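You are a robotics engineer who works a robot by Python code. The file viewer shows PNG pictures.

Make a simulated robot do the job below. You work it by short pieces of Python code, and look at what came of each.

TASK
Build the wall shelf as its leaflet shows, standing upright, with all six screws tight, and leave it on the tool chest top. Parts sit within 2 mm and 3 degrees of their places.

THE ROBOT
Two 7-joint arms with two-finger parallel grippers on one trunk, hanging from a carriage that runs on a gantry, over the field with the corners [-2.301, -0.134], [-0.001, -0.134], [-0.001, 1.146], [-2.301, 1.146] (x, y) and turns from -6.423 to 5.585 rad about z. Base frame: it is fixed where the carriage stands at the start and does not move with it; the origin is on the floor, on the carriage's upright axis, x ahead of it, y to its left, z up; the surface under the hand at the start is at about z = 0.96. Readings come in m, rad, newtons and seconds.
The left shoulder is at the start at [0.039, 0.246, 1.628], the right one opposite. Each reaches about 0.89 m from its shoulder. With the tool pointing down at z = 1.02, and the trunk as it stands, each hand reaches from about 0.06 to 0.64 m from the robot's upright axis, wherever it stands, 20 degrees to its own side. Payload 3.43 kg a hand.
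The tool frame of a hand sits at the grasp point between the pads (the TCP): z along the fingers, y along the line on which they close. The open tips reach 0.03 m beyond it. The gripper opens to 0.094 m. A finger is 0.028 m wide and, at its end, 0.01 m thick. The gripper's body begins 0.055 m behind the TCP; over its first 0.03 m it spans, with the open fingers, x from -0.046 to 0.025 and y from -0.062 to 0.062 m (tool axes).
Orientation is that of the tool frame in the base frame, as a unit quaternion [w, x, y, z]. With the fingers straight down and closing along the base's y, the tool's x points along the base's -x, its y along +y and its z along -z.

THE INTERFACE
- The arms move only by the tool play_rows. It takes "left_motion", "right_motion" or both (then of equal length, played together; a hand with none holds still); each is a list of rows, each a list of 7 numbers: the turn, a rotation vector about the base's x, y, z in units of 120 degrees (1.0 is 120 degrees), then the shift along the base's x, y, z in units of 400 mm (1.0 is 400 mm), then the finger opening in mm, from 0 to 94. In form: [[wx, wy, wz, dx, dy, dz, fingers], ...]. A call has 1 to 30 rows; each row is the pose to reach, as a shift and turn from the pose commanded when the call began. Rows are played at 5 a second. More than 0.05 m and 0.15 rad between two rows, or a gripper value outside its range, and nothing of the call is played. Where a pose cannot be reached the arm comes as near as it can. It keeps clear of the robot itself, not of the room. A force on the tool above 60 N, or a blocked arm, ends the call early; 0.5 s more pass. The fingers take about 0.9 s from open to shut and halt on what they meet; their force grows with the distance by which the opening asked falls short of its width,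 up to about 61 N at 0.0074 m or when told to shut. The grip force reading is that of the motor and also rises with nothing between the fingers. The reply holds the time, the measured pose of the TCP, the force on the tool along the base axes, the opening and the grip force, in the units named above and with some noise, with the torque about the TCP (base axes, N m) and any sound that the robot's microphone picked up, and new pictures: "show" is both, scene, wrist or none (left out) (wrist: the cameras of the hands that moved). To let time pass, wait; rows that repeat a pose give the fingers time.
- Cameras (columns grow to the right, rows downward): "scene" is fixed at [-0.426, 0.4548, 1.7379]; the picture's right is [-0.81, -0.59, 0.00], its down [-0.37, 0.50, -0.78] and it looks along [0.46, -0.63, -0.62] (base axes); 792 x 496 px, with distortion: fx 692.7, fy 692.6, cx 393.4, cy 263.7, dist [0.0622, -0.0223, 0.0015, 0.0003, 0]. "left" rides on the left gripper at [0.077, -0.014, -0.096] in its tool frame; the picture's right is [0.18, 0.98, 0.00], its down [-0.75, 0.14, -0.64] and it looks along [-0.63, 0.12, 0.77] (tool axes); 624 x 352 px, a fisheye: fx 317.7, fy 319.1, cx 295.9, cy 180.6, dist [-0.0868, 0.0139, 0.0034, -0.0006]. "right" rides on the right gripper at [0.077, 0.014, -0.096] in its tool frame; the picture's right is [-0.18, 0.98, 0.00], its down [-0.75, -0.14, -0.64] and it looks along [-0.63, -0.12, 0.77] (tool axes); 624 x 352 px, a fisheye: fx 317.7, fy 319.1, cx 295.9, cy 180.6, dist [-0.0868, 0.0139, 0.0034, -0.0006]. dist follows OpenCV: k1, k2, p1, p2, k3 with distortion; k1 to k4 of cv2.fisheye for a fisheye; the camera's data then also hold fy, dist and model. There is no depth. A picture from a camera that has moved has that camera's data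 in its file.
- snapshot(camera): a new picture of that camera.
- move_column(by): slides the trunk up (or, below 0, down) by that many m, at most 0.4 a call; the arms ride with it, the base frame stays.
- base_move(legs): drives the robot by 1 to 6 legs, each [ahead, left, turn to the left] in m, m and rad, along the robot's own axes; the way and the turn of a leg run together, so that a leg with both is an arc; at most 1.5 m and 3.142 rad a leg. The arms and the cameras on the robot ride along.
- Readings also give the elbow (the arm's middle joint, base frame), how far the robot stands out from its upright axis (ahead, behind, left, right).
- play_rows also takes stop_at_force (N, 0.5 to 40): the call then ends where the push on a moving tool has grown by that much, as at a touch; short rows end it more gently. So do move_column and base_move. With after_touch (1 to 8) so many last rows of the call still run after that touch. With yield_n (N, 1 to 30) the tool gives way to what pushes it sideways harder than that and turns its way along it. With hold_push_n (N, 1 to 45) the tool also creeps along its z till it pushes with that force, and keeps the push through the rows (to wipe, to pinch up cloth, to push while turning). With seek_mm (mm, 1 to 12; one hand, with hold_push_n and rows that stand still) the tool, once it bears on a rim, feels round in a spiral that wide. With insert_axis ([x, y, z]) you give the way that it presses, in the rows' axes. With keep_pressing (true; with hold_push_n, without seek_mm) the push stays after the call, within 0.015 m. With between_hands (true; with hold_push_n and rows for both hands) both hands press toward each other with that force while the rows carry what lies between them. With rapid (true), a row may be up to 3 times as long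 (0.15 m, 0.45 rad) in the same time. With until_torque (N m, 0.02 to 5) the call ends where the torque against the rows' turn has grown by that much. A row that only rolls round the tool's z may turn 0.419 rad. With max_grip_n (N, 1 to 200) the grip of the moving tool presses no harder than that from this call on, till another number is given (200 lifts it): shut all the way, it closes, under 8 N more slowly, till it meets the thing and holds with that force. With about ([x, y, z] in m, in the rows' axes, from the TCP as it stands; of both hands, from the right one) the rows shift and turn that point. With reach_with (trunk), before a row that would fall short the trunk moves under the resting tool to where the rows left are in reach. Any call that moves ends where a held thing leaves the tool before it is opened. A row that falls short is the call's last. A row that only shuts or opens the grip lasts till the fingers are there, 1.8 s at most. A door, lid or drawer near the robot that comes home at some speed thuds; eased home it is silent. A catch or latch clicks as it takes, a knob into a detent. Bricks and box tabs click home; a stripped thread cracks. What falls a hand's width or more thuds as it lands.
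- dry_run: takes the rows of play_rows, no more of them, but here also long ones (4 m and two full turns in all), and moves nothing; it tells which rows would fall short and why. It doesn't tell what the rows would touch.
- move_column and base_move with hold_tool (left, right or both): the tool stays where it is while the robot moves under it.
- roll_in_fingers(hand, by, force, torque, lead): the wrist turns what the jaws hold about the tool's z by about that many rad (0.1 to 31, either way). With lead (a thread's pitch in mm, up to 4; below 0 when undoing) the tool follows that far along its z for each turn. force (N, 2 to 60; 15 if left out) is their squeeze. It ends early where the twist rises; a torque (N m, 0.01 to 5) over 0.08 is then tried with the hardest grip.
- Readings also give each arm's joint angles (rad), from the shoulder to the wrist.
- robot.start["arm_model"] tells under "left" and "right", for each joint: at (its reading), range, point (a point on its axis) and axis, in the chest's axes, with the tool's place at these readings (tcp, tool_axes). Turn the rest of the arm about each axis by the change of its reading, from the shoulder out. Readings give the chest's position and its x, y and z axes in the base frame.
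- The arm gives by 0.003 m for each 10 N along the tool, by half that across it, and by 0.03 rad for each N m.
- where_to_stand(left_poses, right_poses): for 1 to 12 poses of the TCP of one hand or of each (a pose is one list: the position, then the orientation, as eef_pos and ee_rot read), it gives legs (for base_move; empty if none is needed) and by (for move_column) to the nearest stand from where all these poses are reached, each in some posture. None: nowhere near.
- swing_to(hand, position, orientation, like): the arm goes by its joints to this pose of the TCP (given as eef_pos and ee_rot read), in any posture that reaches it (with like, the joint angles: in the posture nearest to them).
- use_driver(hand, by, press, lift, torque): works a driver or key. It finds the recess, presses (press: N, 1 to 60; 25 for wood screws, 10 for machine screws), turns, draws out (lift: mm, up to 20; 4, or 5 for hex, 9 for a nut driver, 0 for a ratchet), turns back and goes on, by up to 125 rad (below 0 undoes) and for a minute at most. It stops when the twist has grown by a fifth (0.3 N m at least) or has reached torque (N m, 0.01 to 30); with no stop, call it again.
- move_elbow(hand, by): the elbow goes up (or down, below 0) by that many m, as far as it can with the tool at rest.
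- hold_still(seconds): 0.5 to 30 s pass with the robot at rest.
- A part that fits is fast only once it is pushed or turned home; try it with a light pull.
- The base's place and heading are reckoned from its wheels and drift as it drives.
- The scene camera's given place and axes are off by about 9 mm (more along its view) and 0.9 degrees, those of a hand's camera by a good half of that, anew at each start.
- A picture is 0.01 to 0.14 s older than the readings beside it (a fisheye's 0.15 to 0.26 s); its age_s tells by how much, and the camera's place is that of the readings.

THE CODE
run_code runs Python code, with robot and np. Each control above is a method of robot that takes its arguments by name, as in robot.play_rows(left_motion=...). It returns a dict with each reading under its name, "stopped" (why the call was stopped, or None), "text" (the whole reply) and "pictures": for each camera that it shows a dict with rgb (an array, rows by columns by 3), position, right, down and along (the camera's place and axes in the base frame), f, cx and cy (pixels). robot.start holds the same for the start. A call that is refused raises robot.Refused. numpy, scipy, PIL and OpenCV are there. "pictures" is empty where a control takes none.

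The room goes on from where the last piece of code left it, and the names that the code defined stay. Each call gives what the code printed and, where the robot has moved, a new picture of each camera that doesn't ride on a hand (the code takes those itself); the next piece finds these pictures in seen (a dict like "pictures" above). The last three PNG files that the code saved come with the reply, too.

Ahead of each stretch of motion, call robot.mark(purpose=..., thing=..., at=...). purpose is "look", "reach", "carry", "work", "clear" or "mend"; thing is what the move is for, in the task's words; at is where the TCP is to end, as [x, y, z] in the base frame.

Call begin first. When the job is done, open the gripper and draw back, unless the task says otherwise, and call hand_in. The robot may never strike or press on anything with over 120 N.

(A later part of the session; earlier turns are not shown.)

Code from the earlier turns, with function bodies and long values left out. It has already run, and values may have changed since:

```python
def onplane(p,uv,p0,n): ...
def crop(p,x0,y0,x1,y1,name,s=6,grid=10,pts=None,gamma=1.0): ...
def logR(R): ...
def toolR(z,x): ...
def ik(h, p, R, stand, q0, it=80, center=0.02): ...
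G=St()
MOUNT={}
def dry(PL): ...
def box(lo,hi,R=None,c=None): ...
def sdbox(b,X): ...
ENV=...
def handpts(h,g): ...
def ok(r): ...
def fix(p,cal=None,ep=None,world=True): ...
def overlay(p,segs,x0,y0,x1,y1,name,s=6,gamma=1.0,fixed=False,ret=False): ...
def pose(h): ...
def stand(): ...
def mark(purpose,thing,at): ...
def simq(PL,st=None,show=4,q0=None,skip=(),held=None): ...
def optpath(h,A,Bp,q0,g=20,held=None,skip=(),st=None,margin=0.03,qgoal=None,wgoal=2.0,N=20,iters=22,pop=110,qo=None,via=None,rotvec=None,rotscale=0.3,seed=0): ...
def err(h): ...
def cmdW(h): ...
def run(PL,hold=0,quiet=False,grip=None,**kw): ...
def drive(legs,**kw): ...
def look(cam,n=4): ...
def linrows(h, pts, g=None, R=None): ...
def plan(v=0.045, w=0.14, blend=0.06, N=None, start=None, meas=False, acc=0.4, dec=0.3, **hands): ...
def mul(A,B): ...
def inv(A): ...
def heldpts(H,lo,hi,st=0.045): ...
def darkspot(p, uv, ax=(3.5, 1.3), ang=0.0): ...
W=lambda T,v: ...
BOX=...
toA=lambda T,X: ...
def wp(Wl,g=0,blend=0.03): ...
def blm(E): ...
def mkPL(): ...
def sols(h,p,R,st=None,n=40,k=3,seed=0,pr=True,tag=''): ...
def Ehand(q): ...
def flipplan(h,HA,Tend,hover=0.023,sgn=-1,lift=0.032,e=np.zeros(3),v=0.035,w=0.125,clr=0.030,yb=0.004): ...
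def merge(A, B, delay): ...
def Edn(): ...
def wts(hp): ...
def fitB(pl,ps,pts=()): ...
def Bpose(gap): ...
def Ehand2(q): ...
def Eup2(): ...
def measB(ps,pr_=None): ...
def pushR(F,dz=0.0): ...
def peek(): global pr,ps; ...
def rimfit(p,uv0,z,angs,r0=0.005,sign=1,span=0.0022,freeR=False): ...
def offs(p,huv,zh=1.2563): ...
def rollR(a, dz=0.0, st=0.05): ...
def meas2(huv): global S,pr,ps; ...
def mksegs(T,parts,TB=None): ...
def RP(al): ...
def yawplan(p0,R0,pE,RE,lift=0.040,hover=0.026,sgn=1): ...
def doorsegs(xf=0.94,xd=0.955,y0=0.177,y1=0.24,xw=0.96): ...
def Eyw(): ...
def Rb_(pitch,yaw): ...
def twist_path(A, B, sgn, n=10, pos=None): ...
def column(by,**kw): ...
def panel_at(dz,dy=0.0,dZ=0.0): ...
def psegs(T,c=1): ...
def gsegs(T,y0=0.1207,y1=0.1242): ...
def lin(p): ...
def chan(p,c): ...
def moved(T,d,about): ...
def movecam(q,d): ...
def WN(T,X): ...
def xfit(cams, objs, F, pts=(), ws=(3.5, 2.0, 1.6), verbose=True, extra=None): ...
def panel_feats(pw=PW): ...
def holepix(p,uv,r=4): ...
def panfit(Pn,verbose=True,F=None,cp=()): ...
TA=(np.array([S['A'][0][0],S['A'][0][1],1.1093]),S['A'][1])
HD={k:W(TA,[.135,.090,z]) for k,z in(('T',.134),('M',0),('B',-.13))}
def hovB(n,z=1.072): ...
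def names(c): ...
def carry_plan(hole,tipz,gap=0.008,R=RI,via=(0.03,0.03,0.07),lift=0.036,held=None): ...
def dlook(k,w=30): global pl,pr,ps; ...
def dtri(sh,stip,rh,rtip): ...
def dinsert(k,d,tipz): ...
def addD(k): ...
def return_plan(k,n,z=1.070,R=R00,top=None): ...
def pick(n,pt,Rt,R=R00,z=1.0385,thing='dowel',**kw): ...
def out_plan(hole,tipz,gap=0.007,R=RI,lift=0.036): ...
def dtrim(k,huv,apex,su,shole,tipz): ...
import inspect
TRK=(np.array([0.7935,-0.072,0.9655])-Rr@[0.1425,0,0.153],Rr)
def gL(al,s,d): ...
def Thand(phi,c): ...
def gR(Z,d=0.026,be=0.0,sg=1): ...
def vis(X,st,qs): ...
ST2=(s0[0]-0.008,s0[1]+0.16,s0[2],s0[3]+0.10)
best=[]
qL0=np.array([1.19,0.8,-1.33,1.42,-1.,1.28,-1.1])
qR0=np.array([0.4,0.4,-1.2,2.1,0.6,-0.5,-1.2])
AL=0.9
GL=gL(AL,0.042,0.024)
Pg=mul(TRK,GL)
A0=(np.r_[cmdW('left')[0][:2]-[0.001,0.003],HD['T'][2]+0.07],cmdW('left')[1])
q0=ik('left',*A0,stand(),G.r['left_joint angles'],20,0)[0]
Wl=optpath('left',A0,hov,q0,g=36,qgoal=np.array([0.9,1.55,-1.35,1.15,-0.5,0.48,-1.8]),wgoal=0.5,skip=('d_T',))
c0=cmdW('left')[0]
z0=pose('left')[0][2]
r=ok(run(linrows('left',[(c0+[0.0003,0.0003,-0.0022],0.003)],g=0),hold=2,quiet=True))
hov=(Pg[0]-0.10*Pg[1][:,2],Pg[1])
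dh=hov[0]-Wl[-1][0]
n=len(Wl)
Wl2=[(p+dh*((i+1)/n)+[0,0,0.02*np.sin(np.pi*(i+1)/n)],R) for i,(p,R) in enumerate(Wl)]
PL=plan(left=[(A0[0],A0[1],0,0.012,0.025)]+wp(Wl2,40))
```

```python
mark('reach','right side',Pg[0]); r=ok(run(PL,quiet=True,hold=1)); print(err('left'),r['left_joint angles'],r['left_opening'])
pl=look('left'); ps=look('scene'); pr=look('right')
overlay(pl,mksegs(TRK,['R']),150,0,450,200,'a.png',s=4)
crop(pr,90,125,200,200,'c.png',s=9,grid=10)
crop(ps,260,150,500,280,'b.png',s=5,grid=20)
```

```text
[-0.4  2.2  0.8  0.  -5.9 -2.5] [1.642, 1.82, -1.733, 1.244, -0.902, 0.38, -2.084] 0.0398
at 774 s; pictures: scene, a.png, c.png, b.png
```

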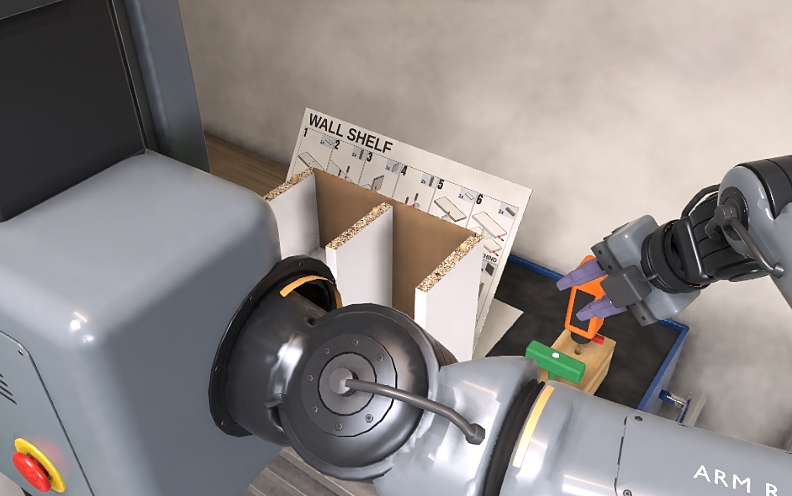

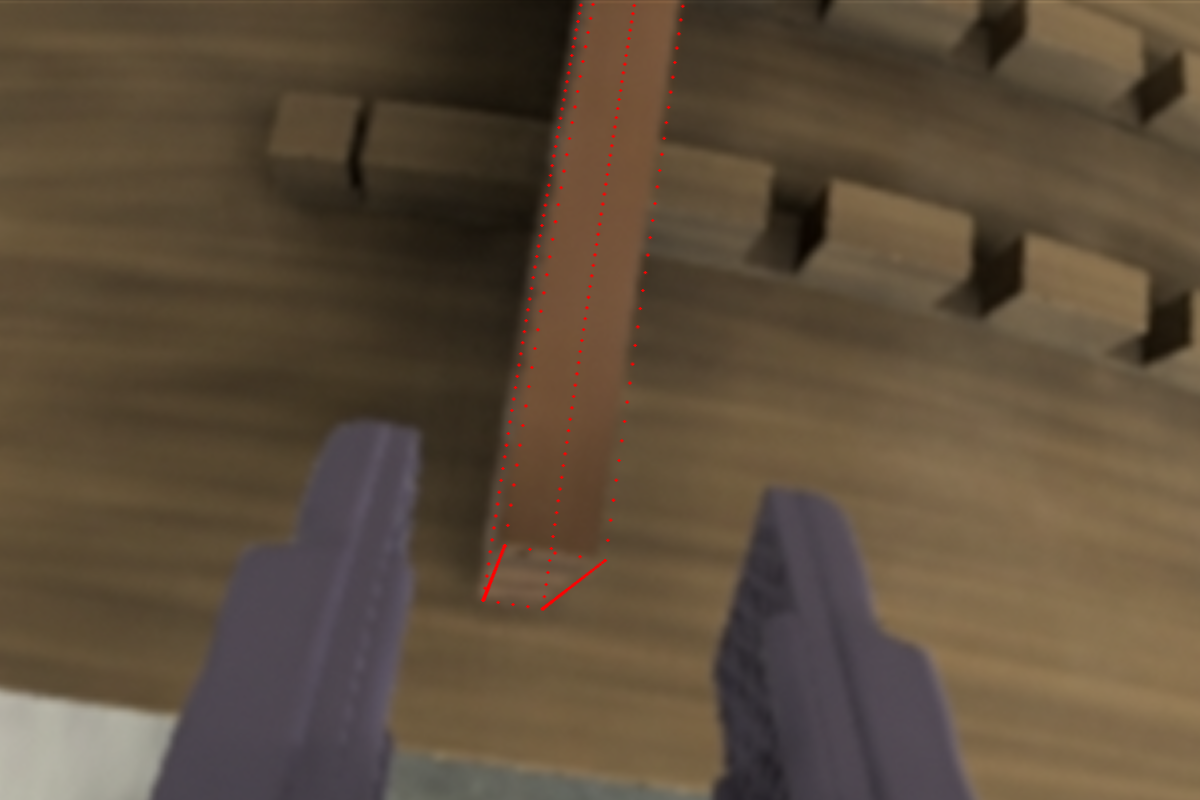

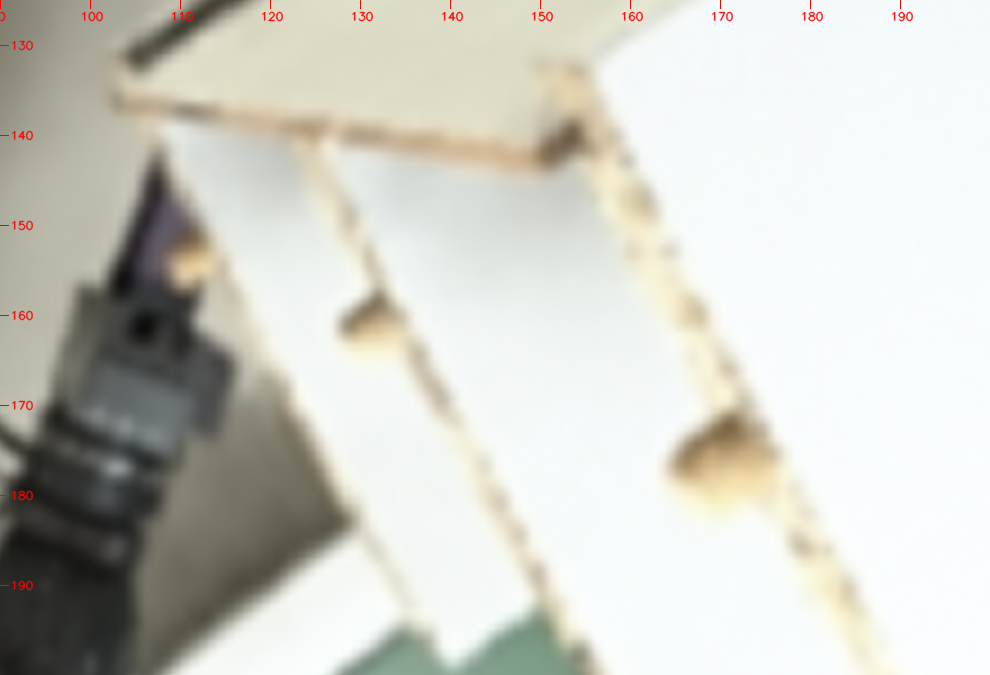

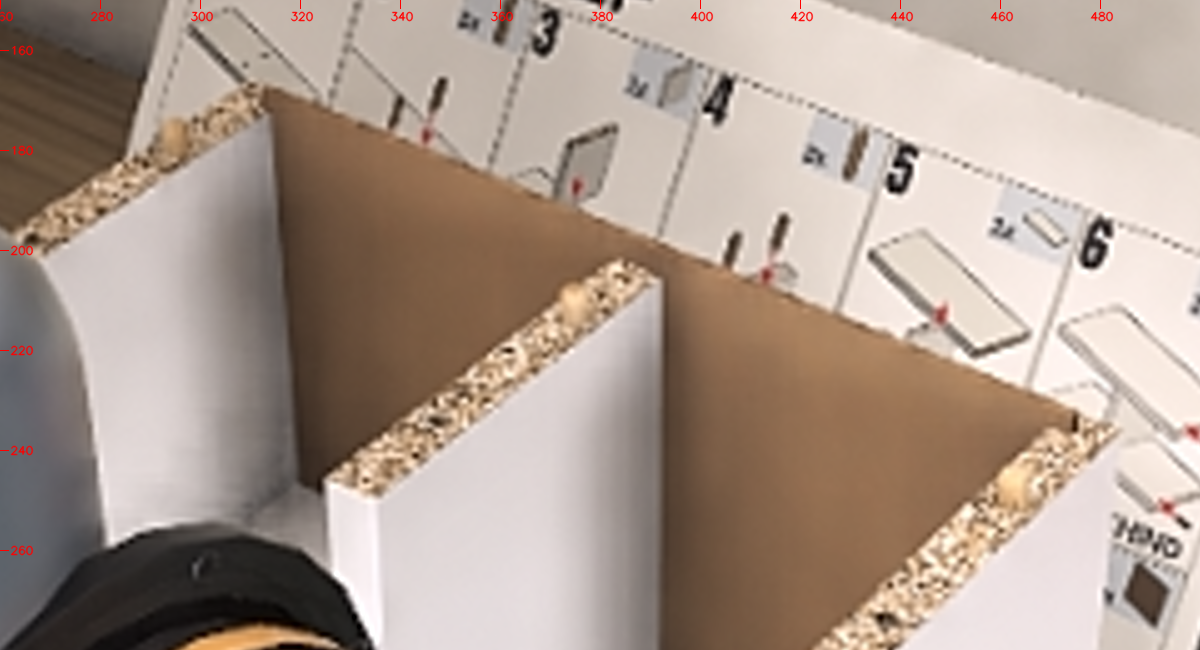

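```python
e=err('left')[:3]/1000; tg=Pg[0]+[0.0008,0,0]-e*0.7
r=ok(run(plan(v=0.035,left=[(tg+[0,0,0.012]-0.02*Pg[1][:,2],Pg[1],32,0.015),(tg,Pg[1],32)]),grip={'left':0},quiet=True))
print(r['left_opening'],r['left_force'],r['left_ft_torque'],pose('left')[0],err('left'))
pl=look('left'); overlay(pl,mksegs(TRK,['R']),150,0,450,352,'a.png',s=3)
HLR=mul(inv(pose('left')),TRK)
```

```text
0.0192 [-0.1, -0.9, 0.0] [-0.01, 0.0, 0.01] [ 0.7937 -0.116   1.0701] [-0.9 -0.5 -0.8 -1.8 -4.  -2.9]
at 776 s; pictures: scene, a.png
```

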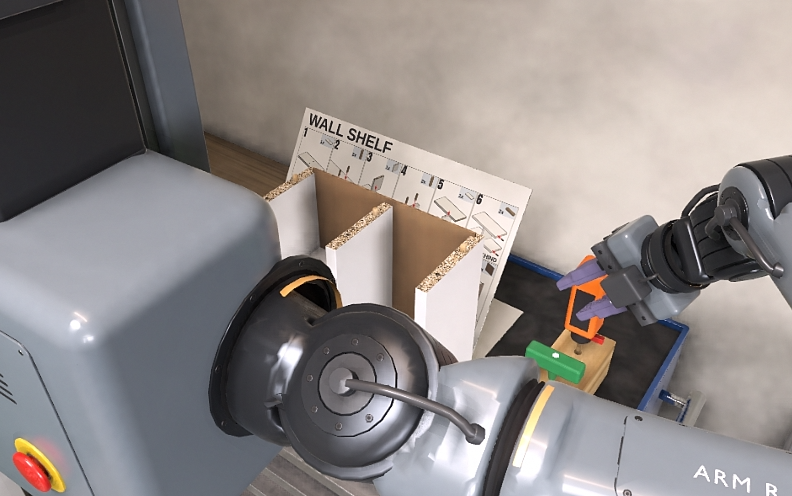

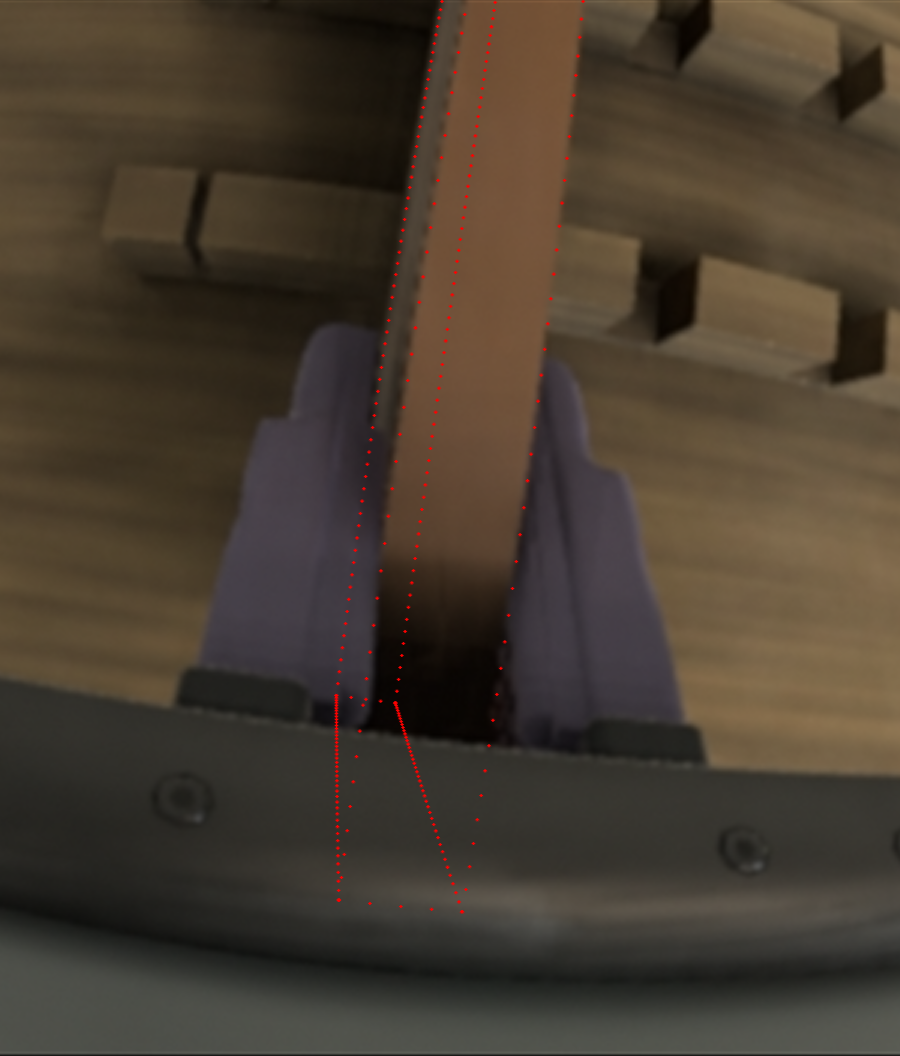

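```python
G.held['left']=heldpts(HLR,*BOX['R'],0.05); ENV.pop('rack')
p_=pose('left')[0]; mark('carry','right side',p_+[-0.008,0.16,0.10])
r=column(0.10); print(r['left_force'],r['left_ft_torque'],r['left_opening'],err('left'))
r=drive([[-0.16,0,0]]); print(err('left'),err('right'))
pl=look('left'); ps=look('scene'); pr=look('right')
TRn=mul(pose('left'),HLR); overlay(pl,mksegs(TRn,['R']),150,0,450,352,'a.png',s=3)
overlay(ps,mksegs(TA,['T','M','B','L','D']),240,150,520,420,'b.png',s=4)
```

```text
t 777.7 stopped: None
  > stops so far: 1
  left p [0.7922, -0.1139, 1.1713] F [-0.5, -0.1, -3.8] T [0.44, 0.01, 0.02] open 0.0192 gf 61.4 q [1.639, 1.587, -2.103, 1.077, -0.499, 0.483, -1.855] el [0.5799, 0.2361, 1.485]
  right p [-0.2672, -0.1533, 1.3438] F [0.9, 0.5, -0.2] T [0.04, -0.01, 0.0] open 0.0302 gf 0.0 q [2.173, 1.485, -2.021, 2.189, -1.025, 0.475, -0.463] el [-0.5847, 0.1398, 1.52]
column 0.1 measured 0.10070000000000001
[-0.5, -0.1, -3.8] [0.44, 0.01, 0.02] 0.0192 [-2.   0.2 -0.7  2.  -0.9 -0.5]
t 779.4 stopped: None
  > stops so far: 1
  left p [0.7858, 0.0475, 1.171] F [0.3, 0.4, -4.0] T [0.42, -0.01, -0.01] open 0.0192 gf 61.0 q [1.637, 1.583, -2.105, 1.073, -0.496, 0.485, -1.854] el [0.5726, 0.3943, 1.4858]
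  right p [-0.2756, 0.0043, 1.343] F [0.5, -0.4, -0.6] T [0.0, 0.04, -0.01] open 0.0302 gf 0.1 q [2.173, 1.487, -2.021, 2.189, -1.026, 0.475, -0.463] el [-0.5922, 0.2944, 1.5197]
stand [-0.0152  0.4265 -1.5168  1.5003]
[-0.4 -0.1 -0.6  1.7 -1.8 -2.1] [ 2.5 -1.2 -0.6 -0.9 -1.3  8.6]
at 779 s; pictures: scene, a.png, b.png
```

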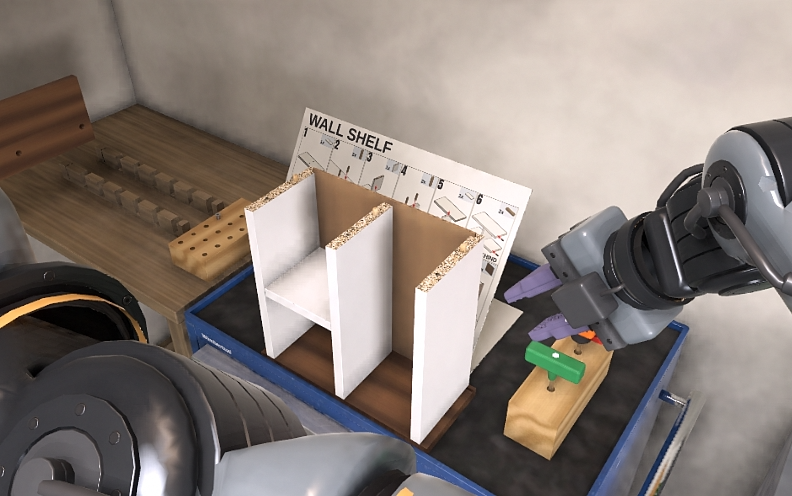

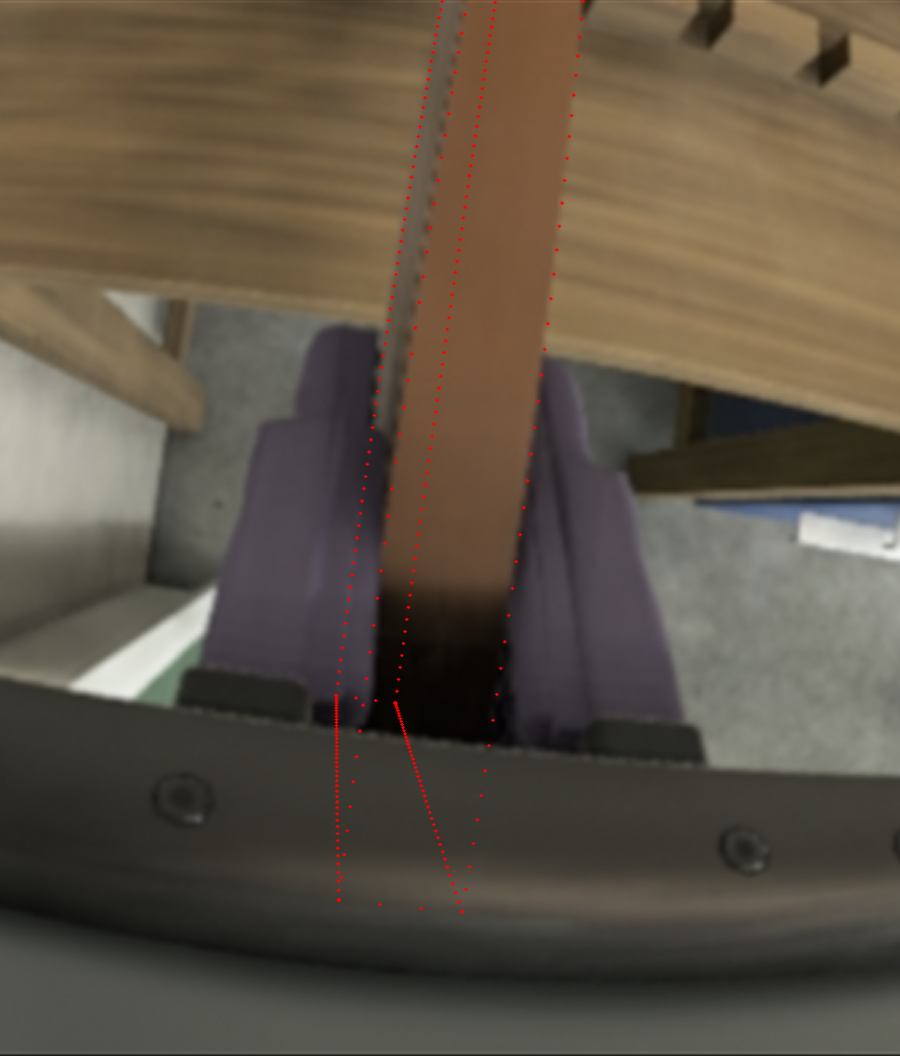

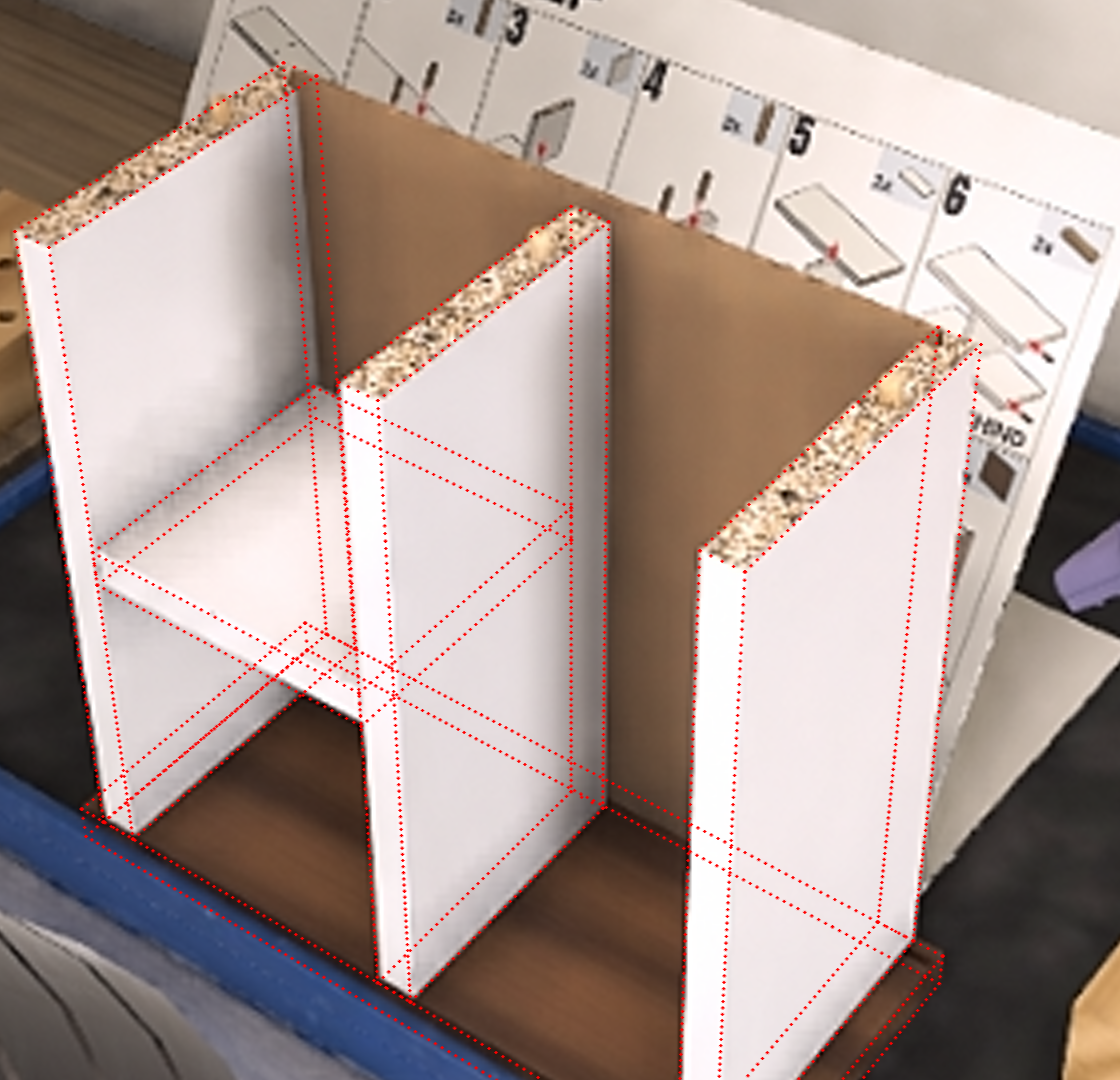

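```python
psF=look('scene',12); prF=pr
TH=Thand(0.55,[0.08,-0.11,1.325]); HL_=mul(TH,inv(HLR)); GRr=gR(0.04,0.024,0.35); PRg=mul(TH,GRr); PRh=(PRg[0]-0.075*PRg[1][:,2],PRg[1])
print(HL_[0],PRg[0],PRh[0]); sols('left',*HL_,n=12,k=2,tag='L'); sols('right',*PRh,n=16,k=3,tag='Rpre'); sols('right',*PRg,n=16,k=3,tag='R')
print(logR(HL_[1]@cmdW('left')[1].T),logR(PRh[1]@cmdW('right')[1].T))
WlL=optpath('left',cmdW('left'),HL_,G.r['left_joint angles'],g=15,held=heldpts(HLR,*BOX['R'],0.1),qgoal=np.array([1.39,0.79,-1.67,1.23,-0.61,1.51,-0.87]),wgoal=0.5,margin=0.04)
WlR=optpath('right',cmdW('right'),PRh,G.r['right_joint angles'],g=40,qgoal=np.array([0.5,0.6,-1.07,2.2,0.12,-0.42,-0.91]),wgoal=0.5,margin=0.03)
PL=plan(left=wp(WlL,0),right=wp(WlR,44)); print(len(PL['left'][1])); simq(PL,show=3); dry(PL)
```

```text
[ 0.1921 -0.087   1.3252] [ 0.091  -0.0549  1.3251] [ 0.032  -0.0086  1.325 ]
L  mg0.51 [ 1.4   0.85 -1.77  1.31 -0.05  1.5  -0.4 ] el[0.48 0.17 1.45] | mg0.49 [ 1.4   0.78 -1.64  1.2  -0.84  1.51 -1.05] el[0.46 0.15 1.45] 
Rpre  mg0.24 [ 1.07  0.79 -1.78  2.28  0.61 -0.47 -0.73] el[-0.47  0.14  1.37] | mg0.23 [-0.    0.3  -0.47  2.28 -0.38 -0.44 -1.12] el[-0.34  0.34  1.17] | mg0.18 [ 1.56  0.58 -2.38  2.25  1.03 -0.56 -0.58] el[-0.41  0.07  1.47] 
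R  mg0.45 [ 1.13  0.59 -1.74  2.06  0.53 -0.51 -0.6 ] el[-0.41  0.1   1.37] | mg0.44 [ 0.17  0.17 -0.58  2.07 -0.31 -0.47 -1.18] el[-0.29  0.29  1.17] | mg0.44 [ 0.61  0.52 -1.13  2.08  0.15 -0.45 -0.86] el[-0.39  0.18  1.26] 
[ 0.7865  1.4199 -0.7926] [-0.3329 -0.8183 -0.4255]
opt cost 5.11 min clear 0.040 q end [ 1.4   0.79 -1.64  1.23 -0.73  1.51 -0.96]
opt cost 3.86 min clear 0.033 q end [ 1.27  0.74 -2.02  2.27  0.76 -0.5  -0.67]
17
left
  2 [0.707 0.016 1.19 ] e0.000 mg0.51 [ 1.68  1.56 -2.06  1.14 -0.67  0.63 -1.77] el[0.57 0.38 1.49] door 0.123 oth0.38 cg0.176 | held comb 0.079
  5 [ 0.583 -0.022  1.227] e0.000 mg0.55 [ 1.71  1.47 -2.01  1.25 -0.8   0.85 -1.6 ] el[0.57 0.35 1.5 ] door 0.196 oth0.38 cg0.175 | held block 0.108
  8 [ 0.463 -0.053  1.278] e0.000 mg0.62 [ 1.69  1.34 -1.94  1.33 -0.81  1.08 -1.37] el[0.56 0.31 1.5 ] block 0.235 oth0.38 cg0.176 | held leaf 0.055
  11 [ 0.344 -0.077  1.332] e0.000 mg0.69 [ 1.59  1.15 -1.79  1.34 -0.75  1.32 -1.13] el[0.54 0.25 1.5 ] w_T 0.172 oth0.32 cg0.177 | held d_T 0.039
  14 [ 0.221 -0.086  1.33 ] e0.000 mg0.53 [ 1.43  0.87 -1.66  1.27 -0.73  1.47 -0.98] el[0.48 0.17 1.46] w_T 0.074 oth0.17 cg0.176 | held hand 0.043
  16 [ 0.192 -0.087  1.325] e0.000 mg0.50 [ 1.4   0.8  -1.64  1.23 -0.73  1.51 -0.96] el[0.47 0.16 1.45] d_T 0.061 oth0.14 cg0.176 | held hand 0.022
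right
  2 [-0.242 -0.003  1.34 ] e0.000 mg0.29 [ 2.13  1.45 -2.04  2.22 -0.87  0.41 -0.37] el[-0.59  0.29  1.53] w_B 0.122 oth0.38 cg0.195 
  5 [-0.161 -0.021  1.331] e0.000 mg0.25 [ 1.99  1.31 -2.08  2.27 -0.5   0.21 -0.24] el[-0.57  0.25  1.53] w_B 0.054 oth0.38 cg0.190 
  8 [-0.082 -0.027  1.326] e0.000 mg0.21 [ 1.77  1.16 -2.1   2.3  -0.08 -0.07 -0.25] el[-0.55  0.2   1.52] w_B 0.044 oth0.38 cg0.181 
  11 [-0.019 -0.02   1.322] e0.000 mg0.21 [ 1.51  0.97 -2.08  2.31  0.37 -0.33 -0.42] el[-0.51  0.15  1.47] w_B 0.040 oth0.32 cg0.170 
  14 [ 0.023 -0.011  1.324] e0.000 mg0.23 [ 1.32  0.79 -2.04  2.28  0.69 -0.48 -0.62] el[-0.46  0.11  1.42] w_M 0.040 oth0.17 cg0.163 
  16 [ 0.032 -0.009  1.325] e0.000 mg0.24 [ 1.27  0.74 -2.02  2.27  0.76 -0.5  -0.67] el[-0.45  0.11  1.41] w_M 0.041 oth0.14 cg0.163 
17 rows; dry: every row is in reach
at 779 s; pictures: scene
```

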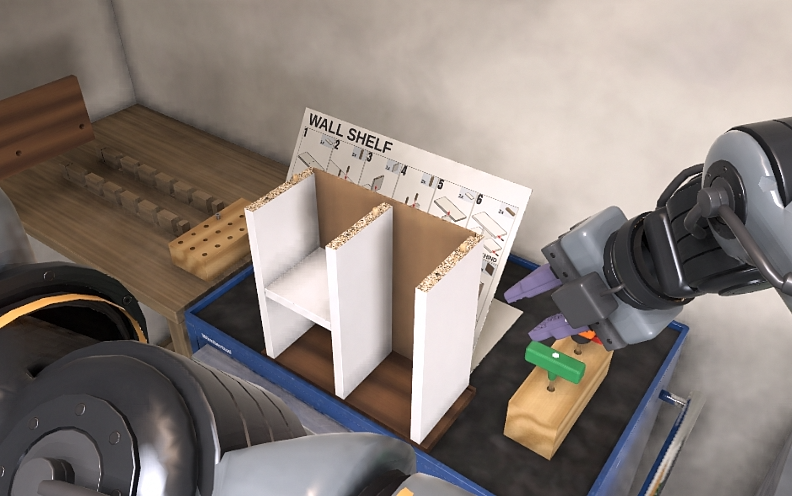

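```python
PL=plan(v=0.038,left=wp(WlL,0),right=wp(WlR,44)); mark('carry','right side',HL_[0])
r=ok(run(PL,hold=1)); 
pl=look('left'); ps=look('scene'); pr=look('right'); TRn=mul(pose('left'),HLR)
overlay(ps,mksegs(TRn,['R']),220,60,520,300,'a.png',s=4)
overlay(pr,mksegs(TRn,['R'])+mksegs(TA,['T','M','B']),0,0,624,352,'b.png',s=2)
overlay(pl,mksegs(TRn,['R'])+mksegs(TA,['T','M','B']),0,0,624,352,'c.png',s=2)
```

```text
t 784.4 stopped: None
  > left joints allow a turn about the tool's z of: [4.014, -3.665]
  > right joints allow a turn about the tool's z of: [3.84, -2.443]
  > stops so far: 1
  left p [0.1926, -0.0873, 1.3239] F [-0.3, -0.4, -3.9] T [0.09, -0.42, -0.01] open 0.0192 gf 60.6 q [1.405, 0.794, -1.642, 1.232, -0.733, 1.501, -0.956] el [0.4654, 0.1572, 1.4543]
  right p [0.0358, -0.0106, 1.3238] F [0.6, -0.8, -0.7] T [0.0, 0.02, 0.0] open 0.0442 gf 0.1 q [1.272, 0.74, -2.011, 2.262, 0.742, -0.494, -0.667] el [-0.4516, 0.1054, 1.4066]
  pose left [ 0.1923 -0.0875  1.3246] err [ 0.1 -0.4 -0.6 -5.  -4.6  1.2]
  pose right [ 0.0351 -0.0098  1.3243] err [ 3.  -1.2 -0.8 -5.9  2.   5.3]
at 784 s; pictures: scene, a.png, b.png, c.png
```

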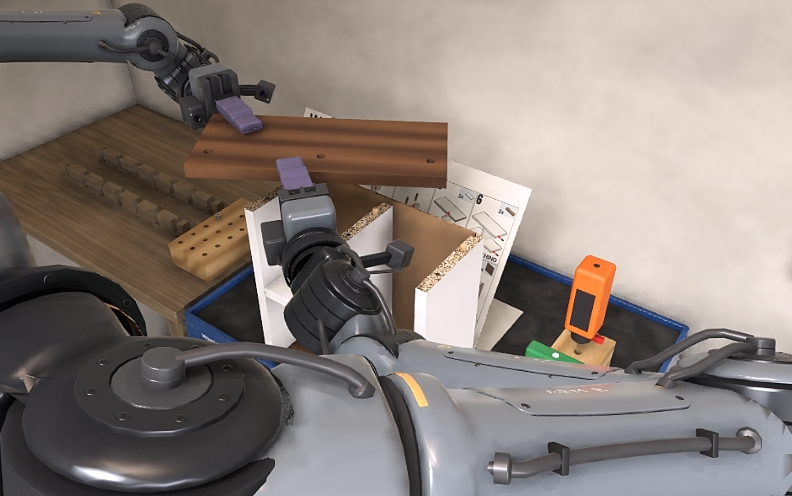

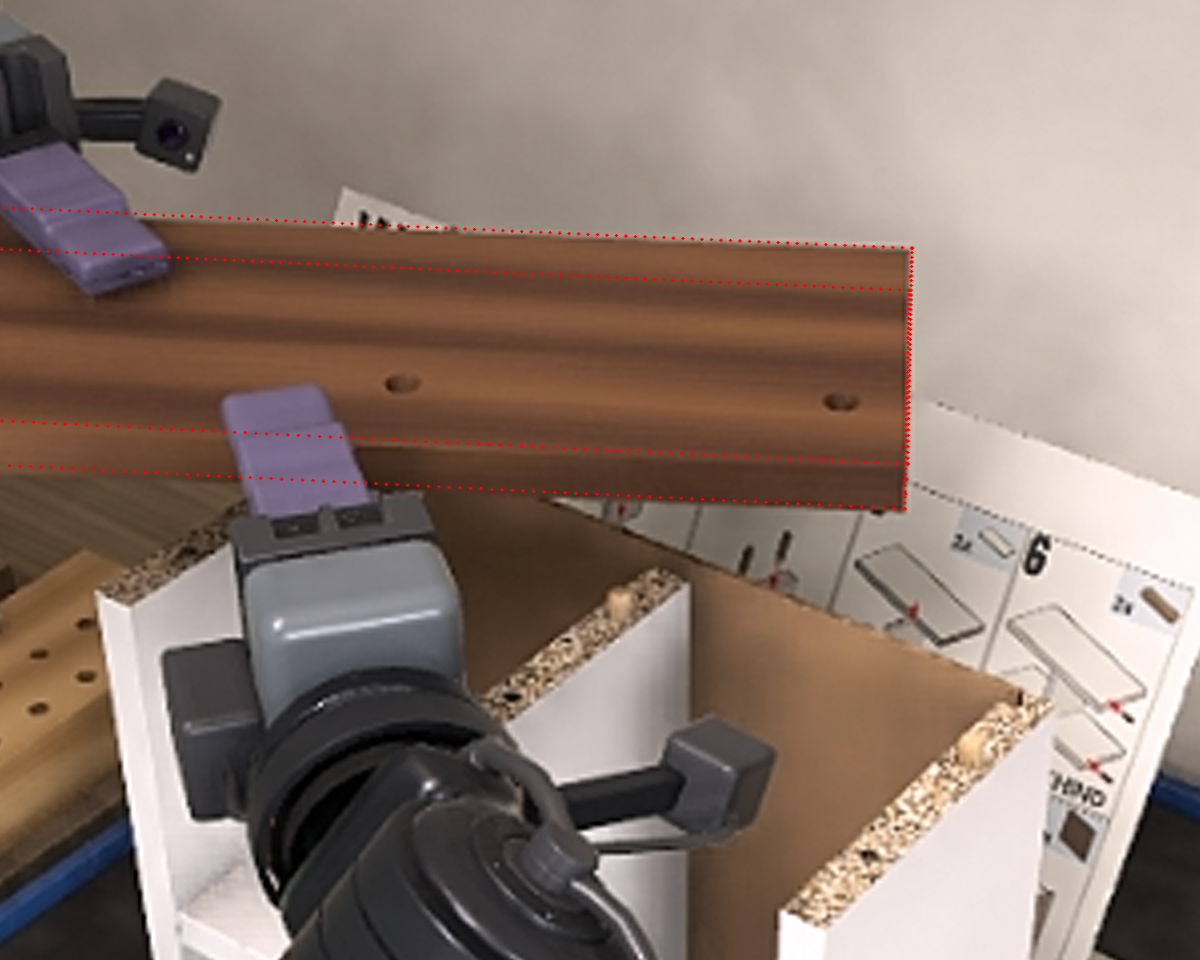

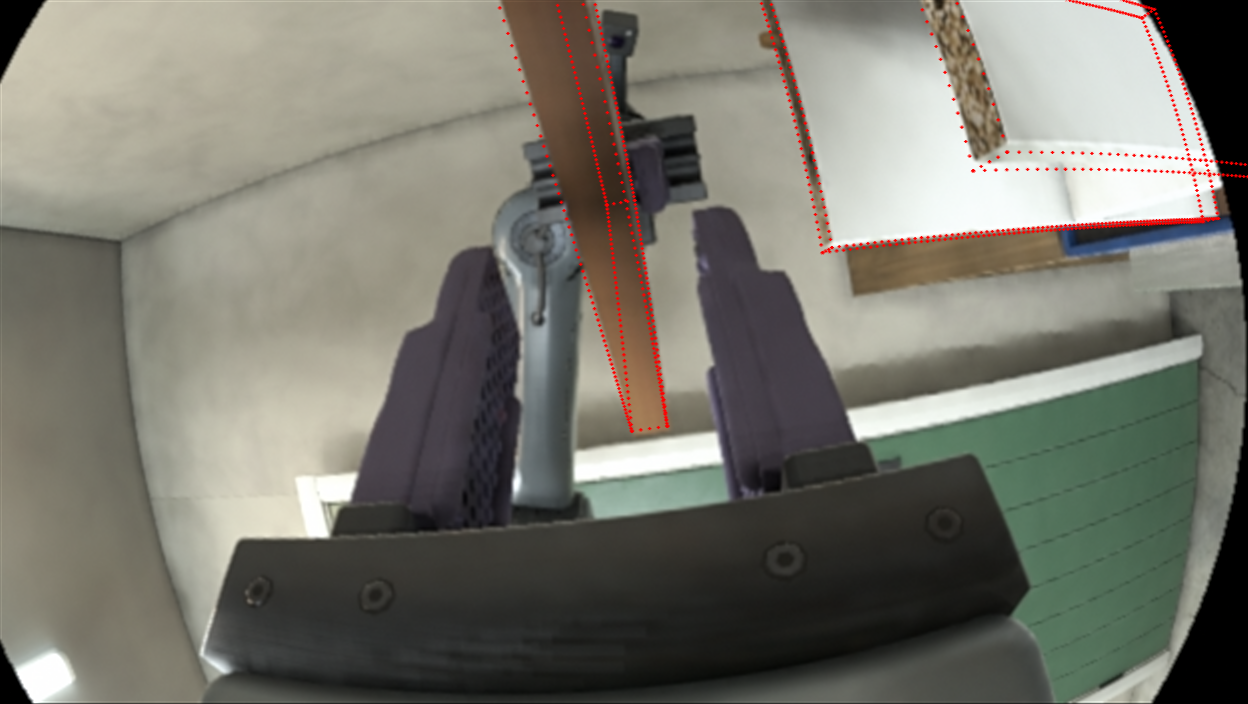

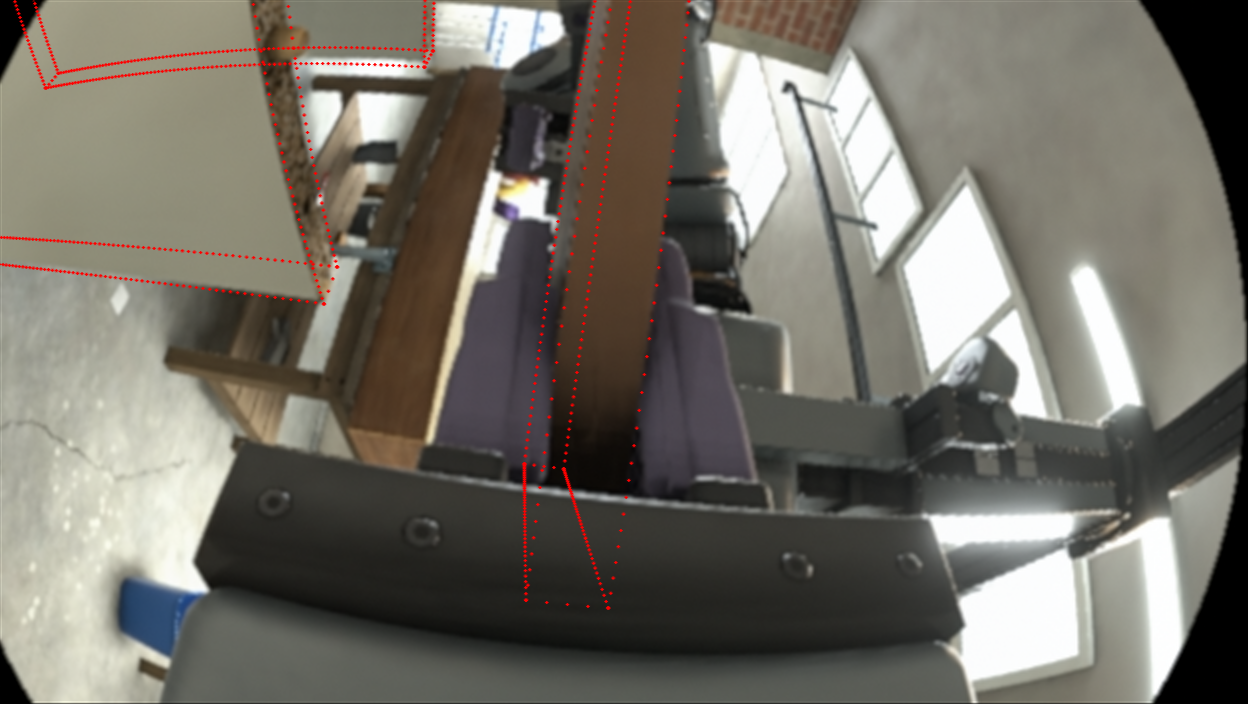

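```python
qs=fix(ps); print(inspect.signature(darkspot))
hs=onplane(qs,[(207.8,152.2),(320.6,155.9),(430.3,160.4)],W(TRn,[0.15,0,0]),TRn[1][:,0]); print(toA(TRn,hs))
PRg=mul(TRn,GRr); D=mul(PRg,inv(pose('right'))); tg=mul(D,cmdW('right')); print(tg[0],logR(D[1]))
mark('reach','right side',PRg[0])
r=ok(run(plan(v=0.03,right=[(tg[0],tg[1],34)]),quiet=True,hold=1)); print(r['right_force'],r['left_force'],pose('right')[0]-PRg[0])
pr=look('right'); overlay(pr,mksegs(TRn,['R']),150,0,470,260,'b.png',s=4)
```

```text
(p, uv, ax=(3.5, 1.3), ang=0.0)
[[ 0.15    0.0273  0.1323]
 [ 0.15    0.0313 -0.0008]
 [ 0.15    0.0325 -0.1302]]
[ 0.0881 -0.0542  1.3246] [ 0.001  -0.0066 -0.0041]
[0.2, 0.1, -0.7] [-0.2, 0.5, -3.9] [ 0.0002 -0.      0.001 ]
at 786 s; pictures: scene, b.png
```

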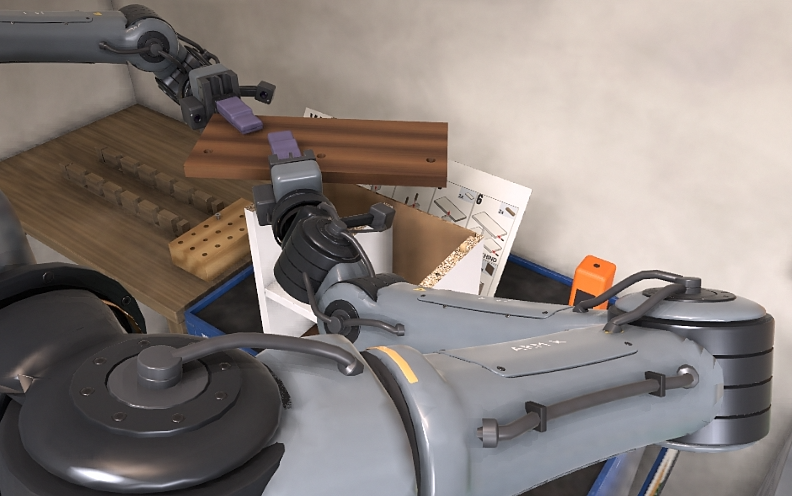

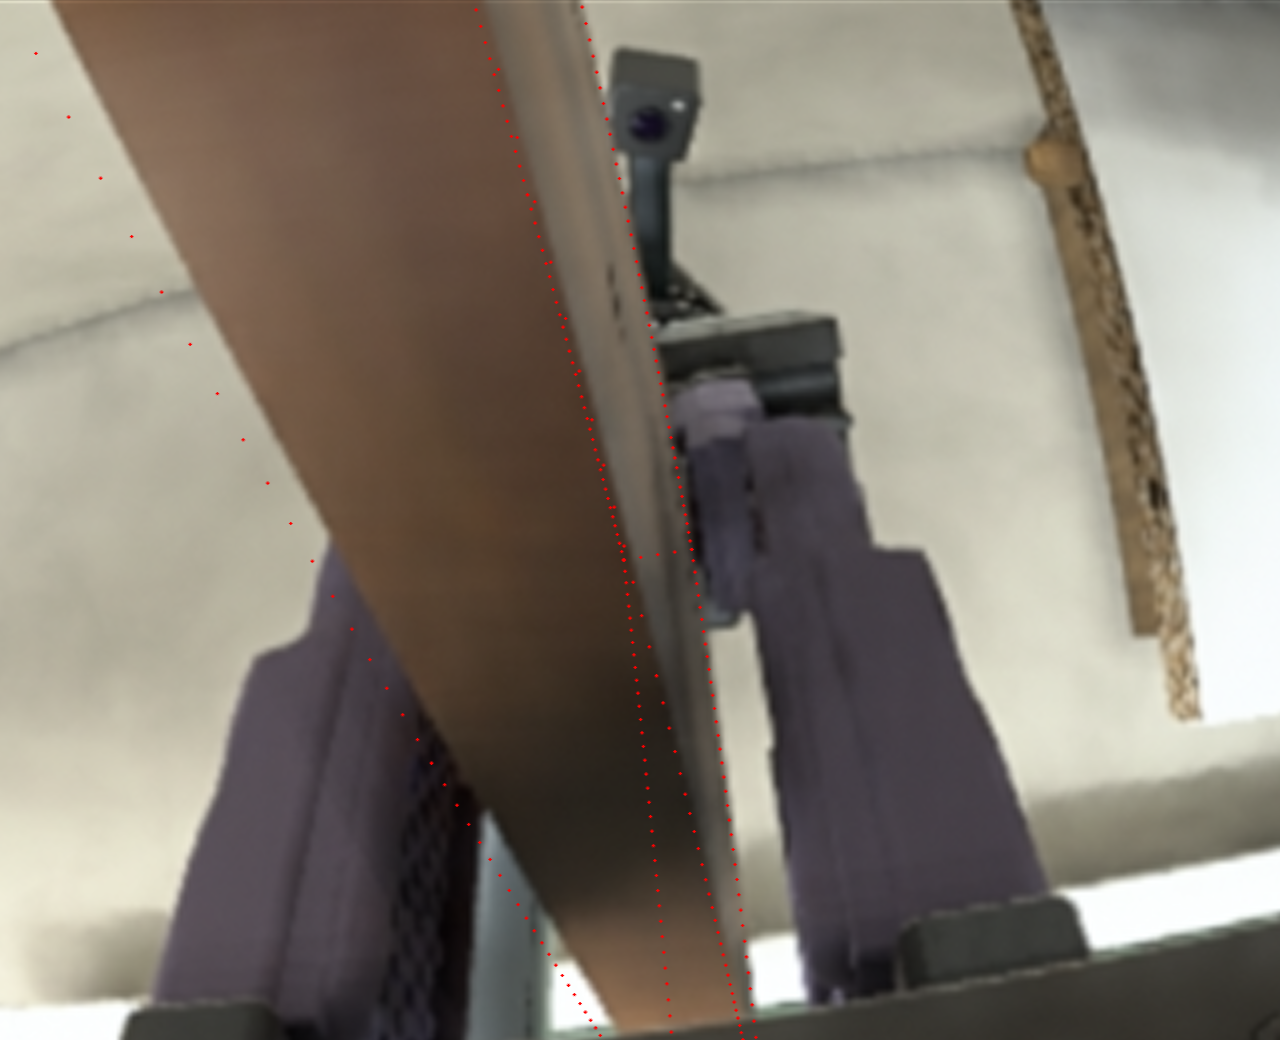

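```python
mark('carry','right side',PRg[0])
r=ok(run(linrows('right',[(cmdW('right')[0]+0.002*PRg[1][:,2],0.004)]),grip={'right':0},quiet=True)); print(r['right_opening'],r['right_grasp_force'],r['right_force'],r['left_force'],r['right_ft_torque'],r['left_ft_torque'])
pl=look('left'); ps=look('scene'); pr=look('right'); TRn=mul(pose('left'),HLR)
a=np.radians(192); RVw=toolR([np.cos(a),np.sin(a),0],[-np.sin(a),np.cos(a),0]); print(RVw[:,0],cmdW('left')[1][:,0])
PV=(np.array([0.36,-0.19,1.237])-RVw@MOUNT['left'][0],RVw); print(PV[0]); sols('left',*PV,n=12,k=2)
overlay(ps,mksegs(TRn,['R']),170,80,470,220,'a.png',s=4)
```

```text
0.0189 61.0 [-1.4, 0.5, 0.0] [1.3, -0.5, -3.4] [0.18, 0.16, 0.46] [-0.04, -0.57, -0.48]
[ 0.2079 -0.9781  0.    ] [-0.3362 -0.9418  0.002 ]
[ 0.2501 -0.1346  1.251 ]
  mg0.92 [ 1.06  0.99 -1.5   1.33  0.06  1.09 -0.4 ] el[0.51 0.23 1.4 ] | mg0.71 [ 0.81  0.88 -0.91  1.25 -0.76  1.03 -0.96] el[0.49 0.23 1.35]
at 787 s; pictures: scene, a.png
```

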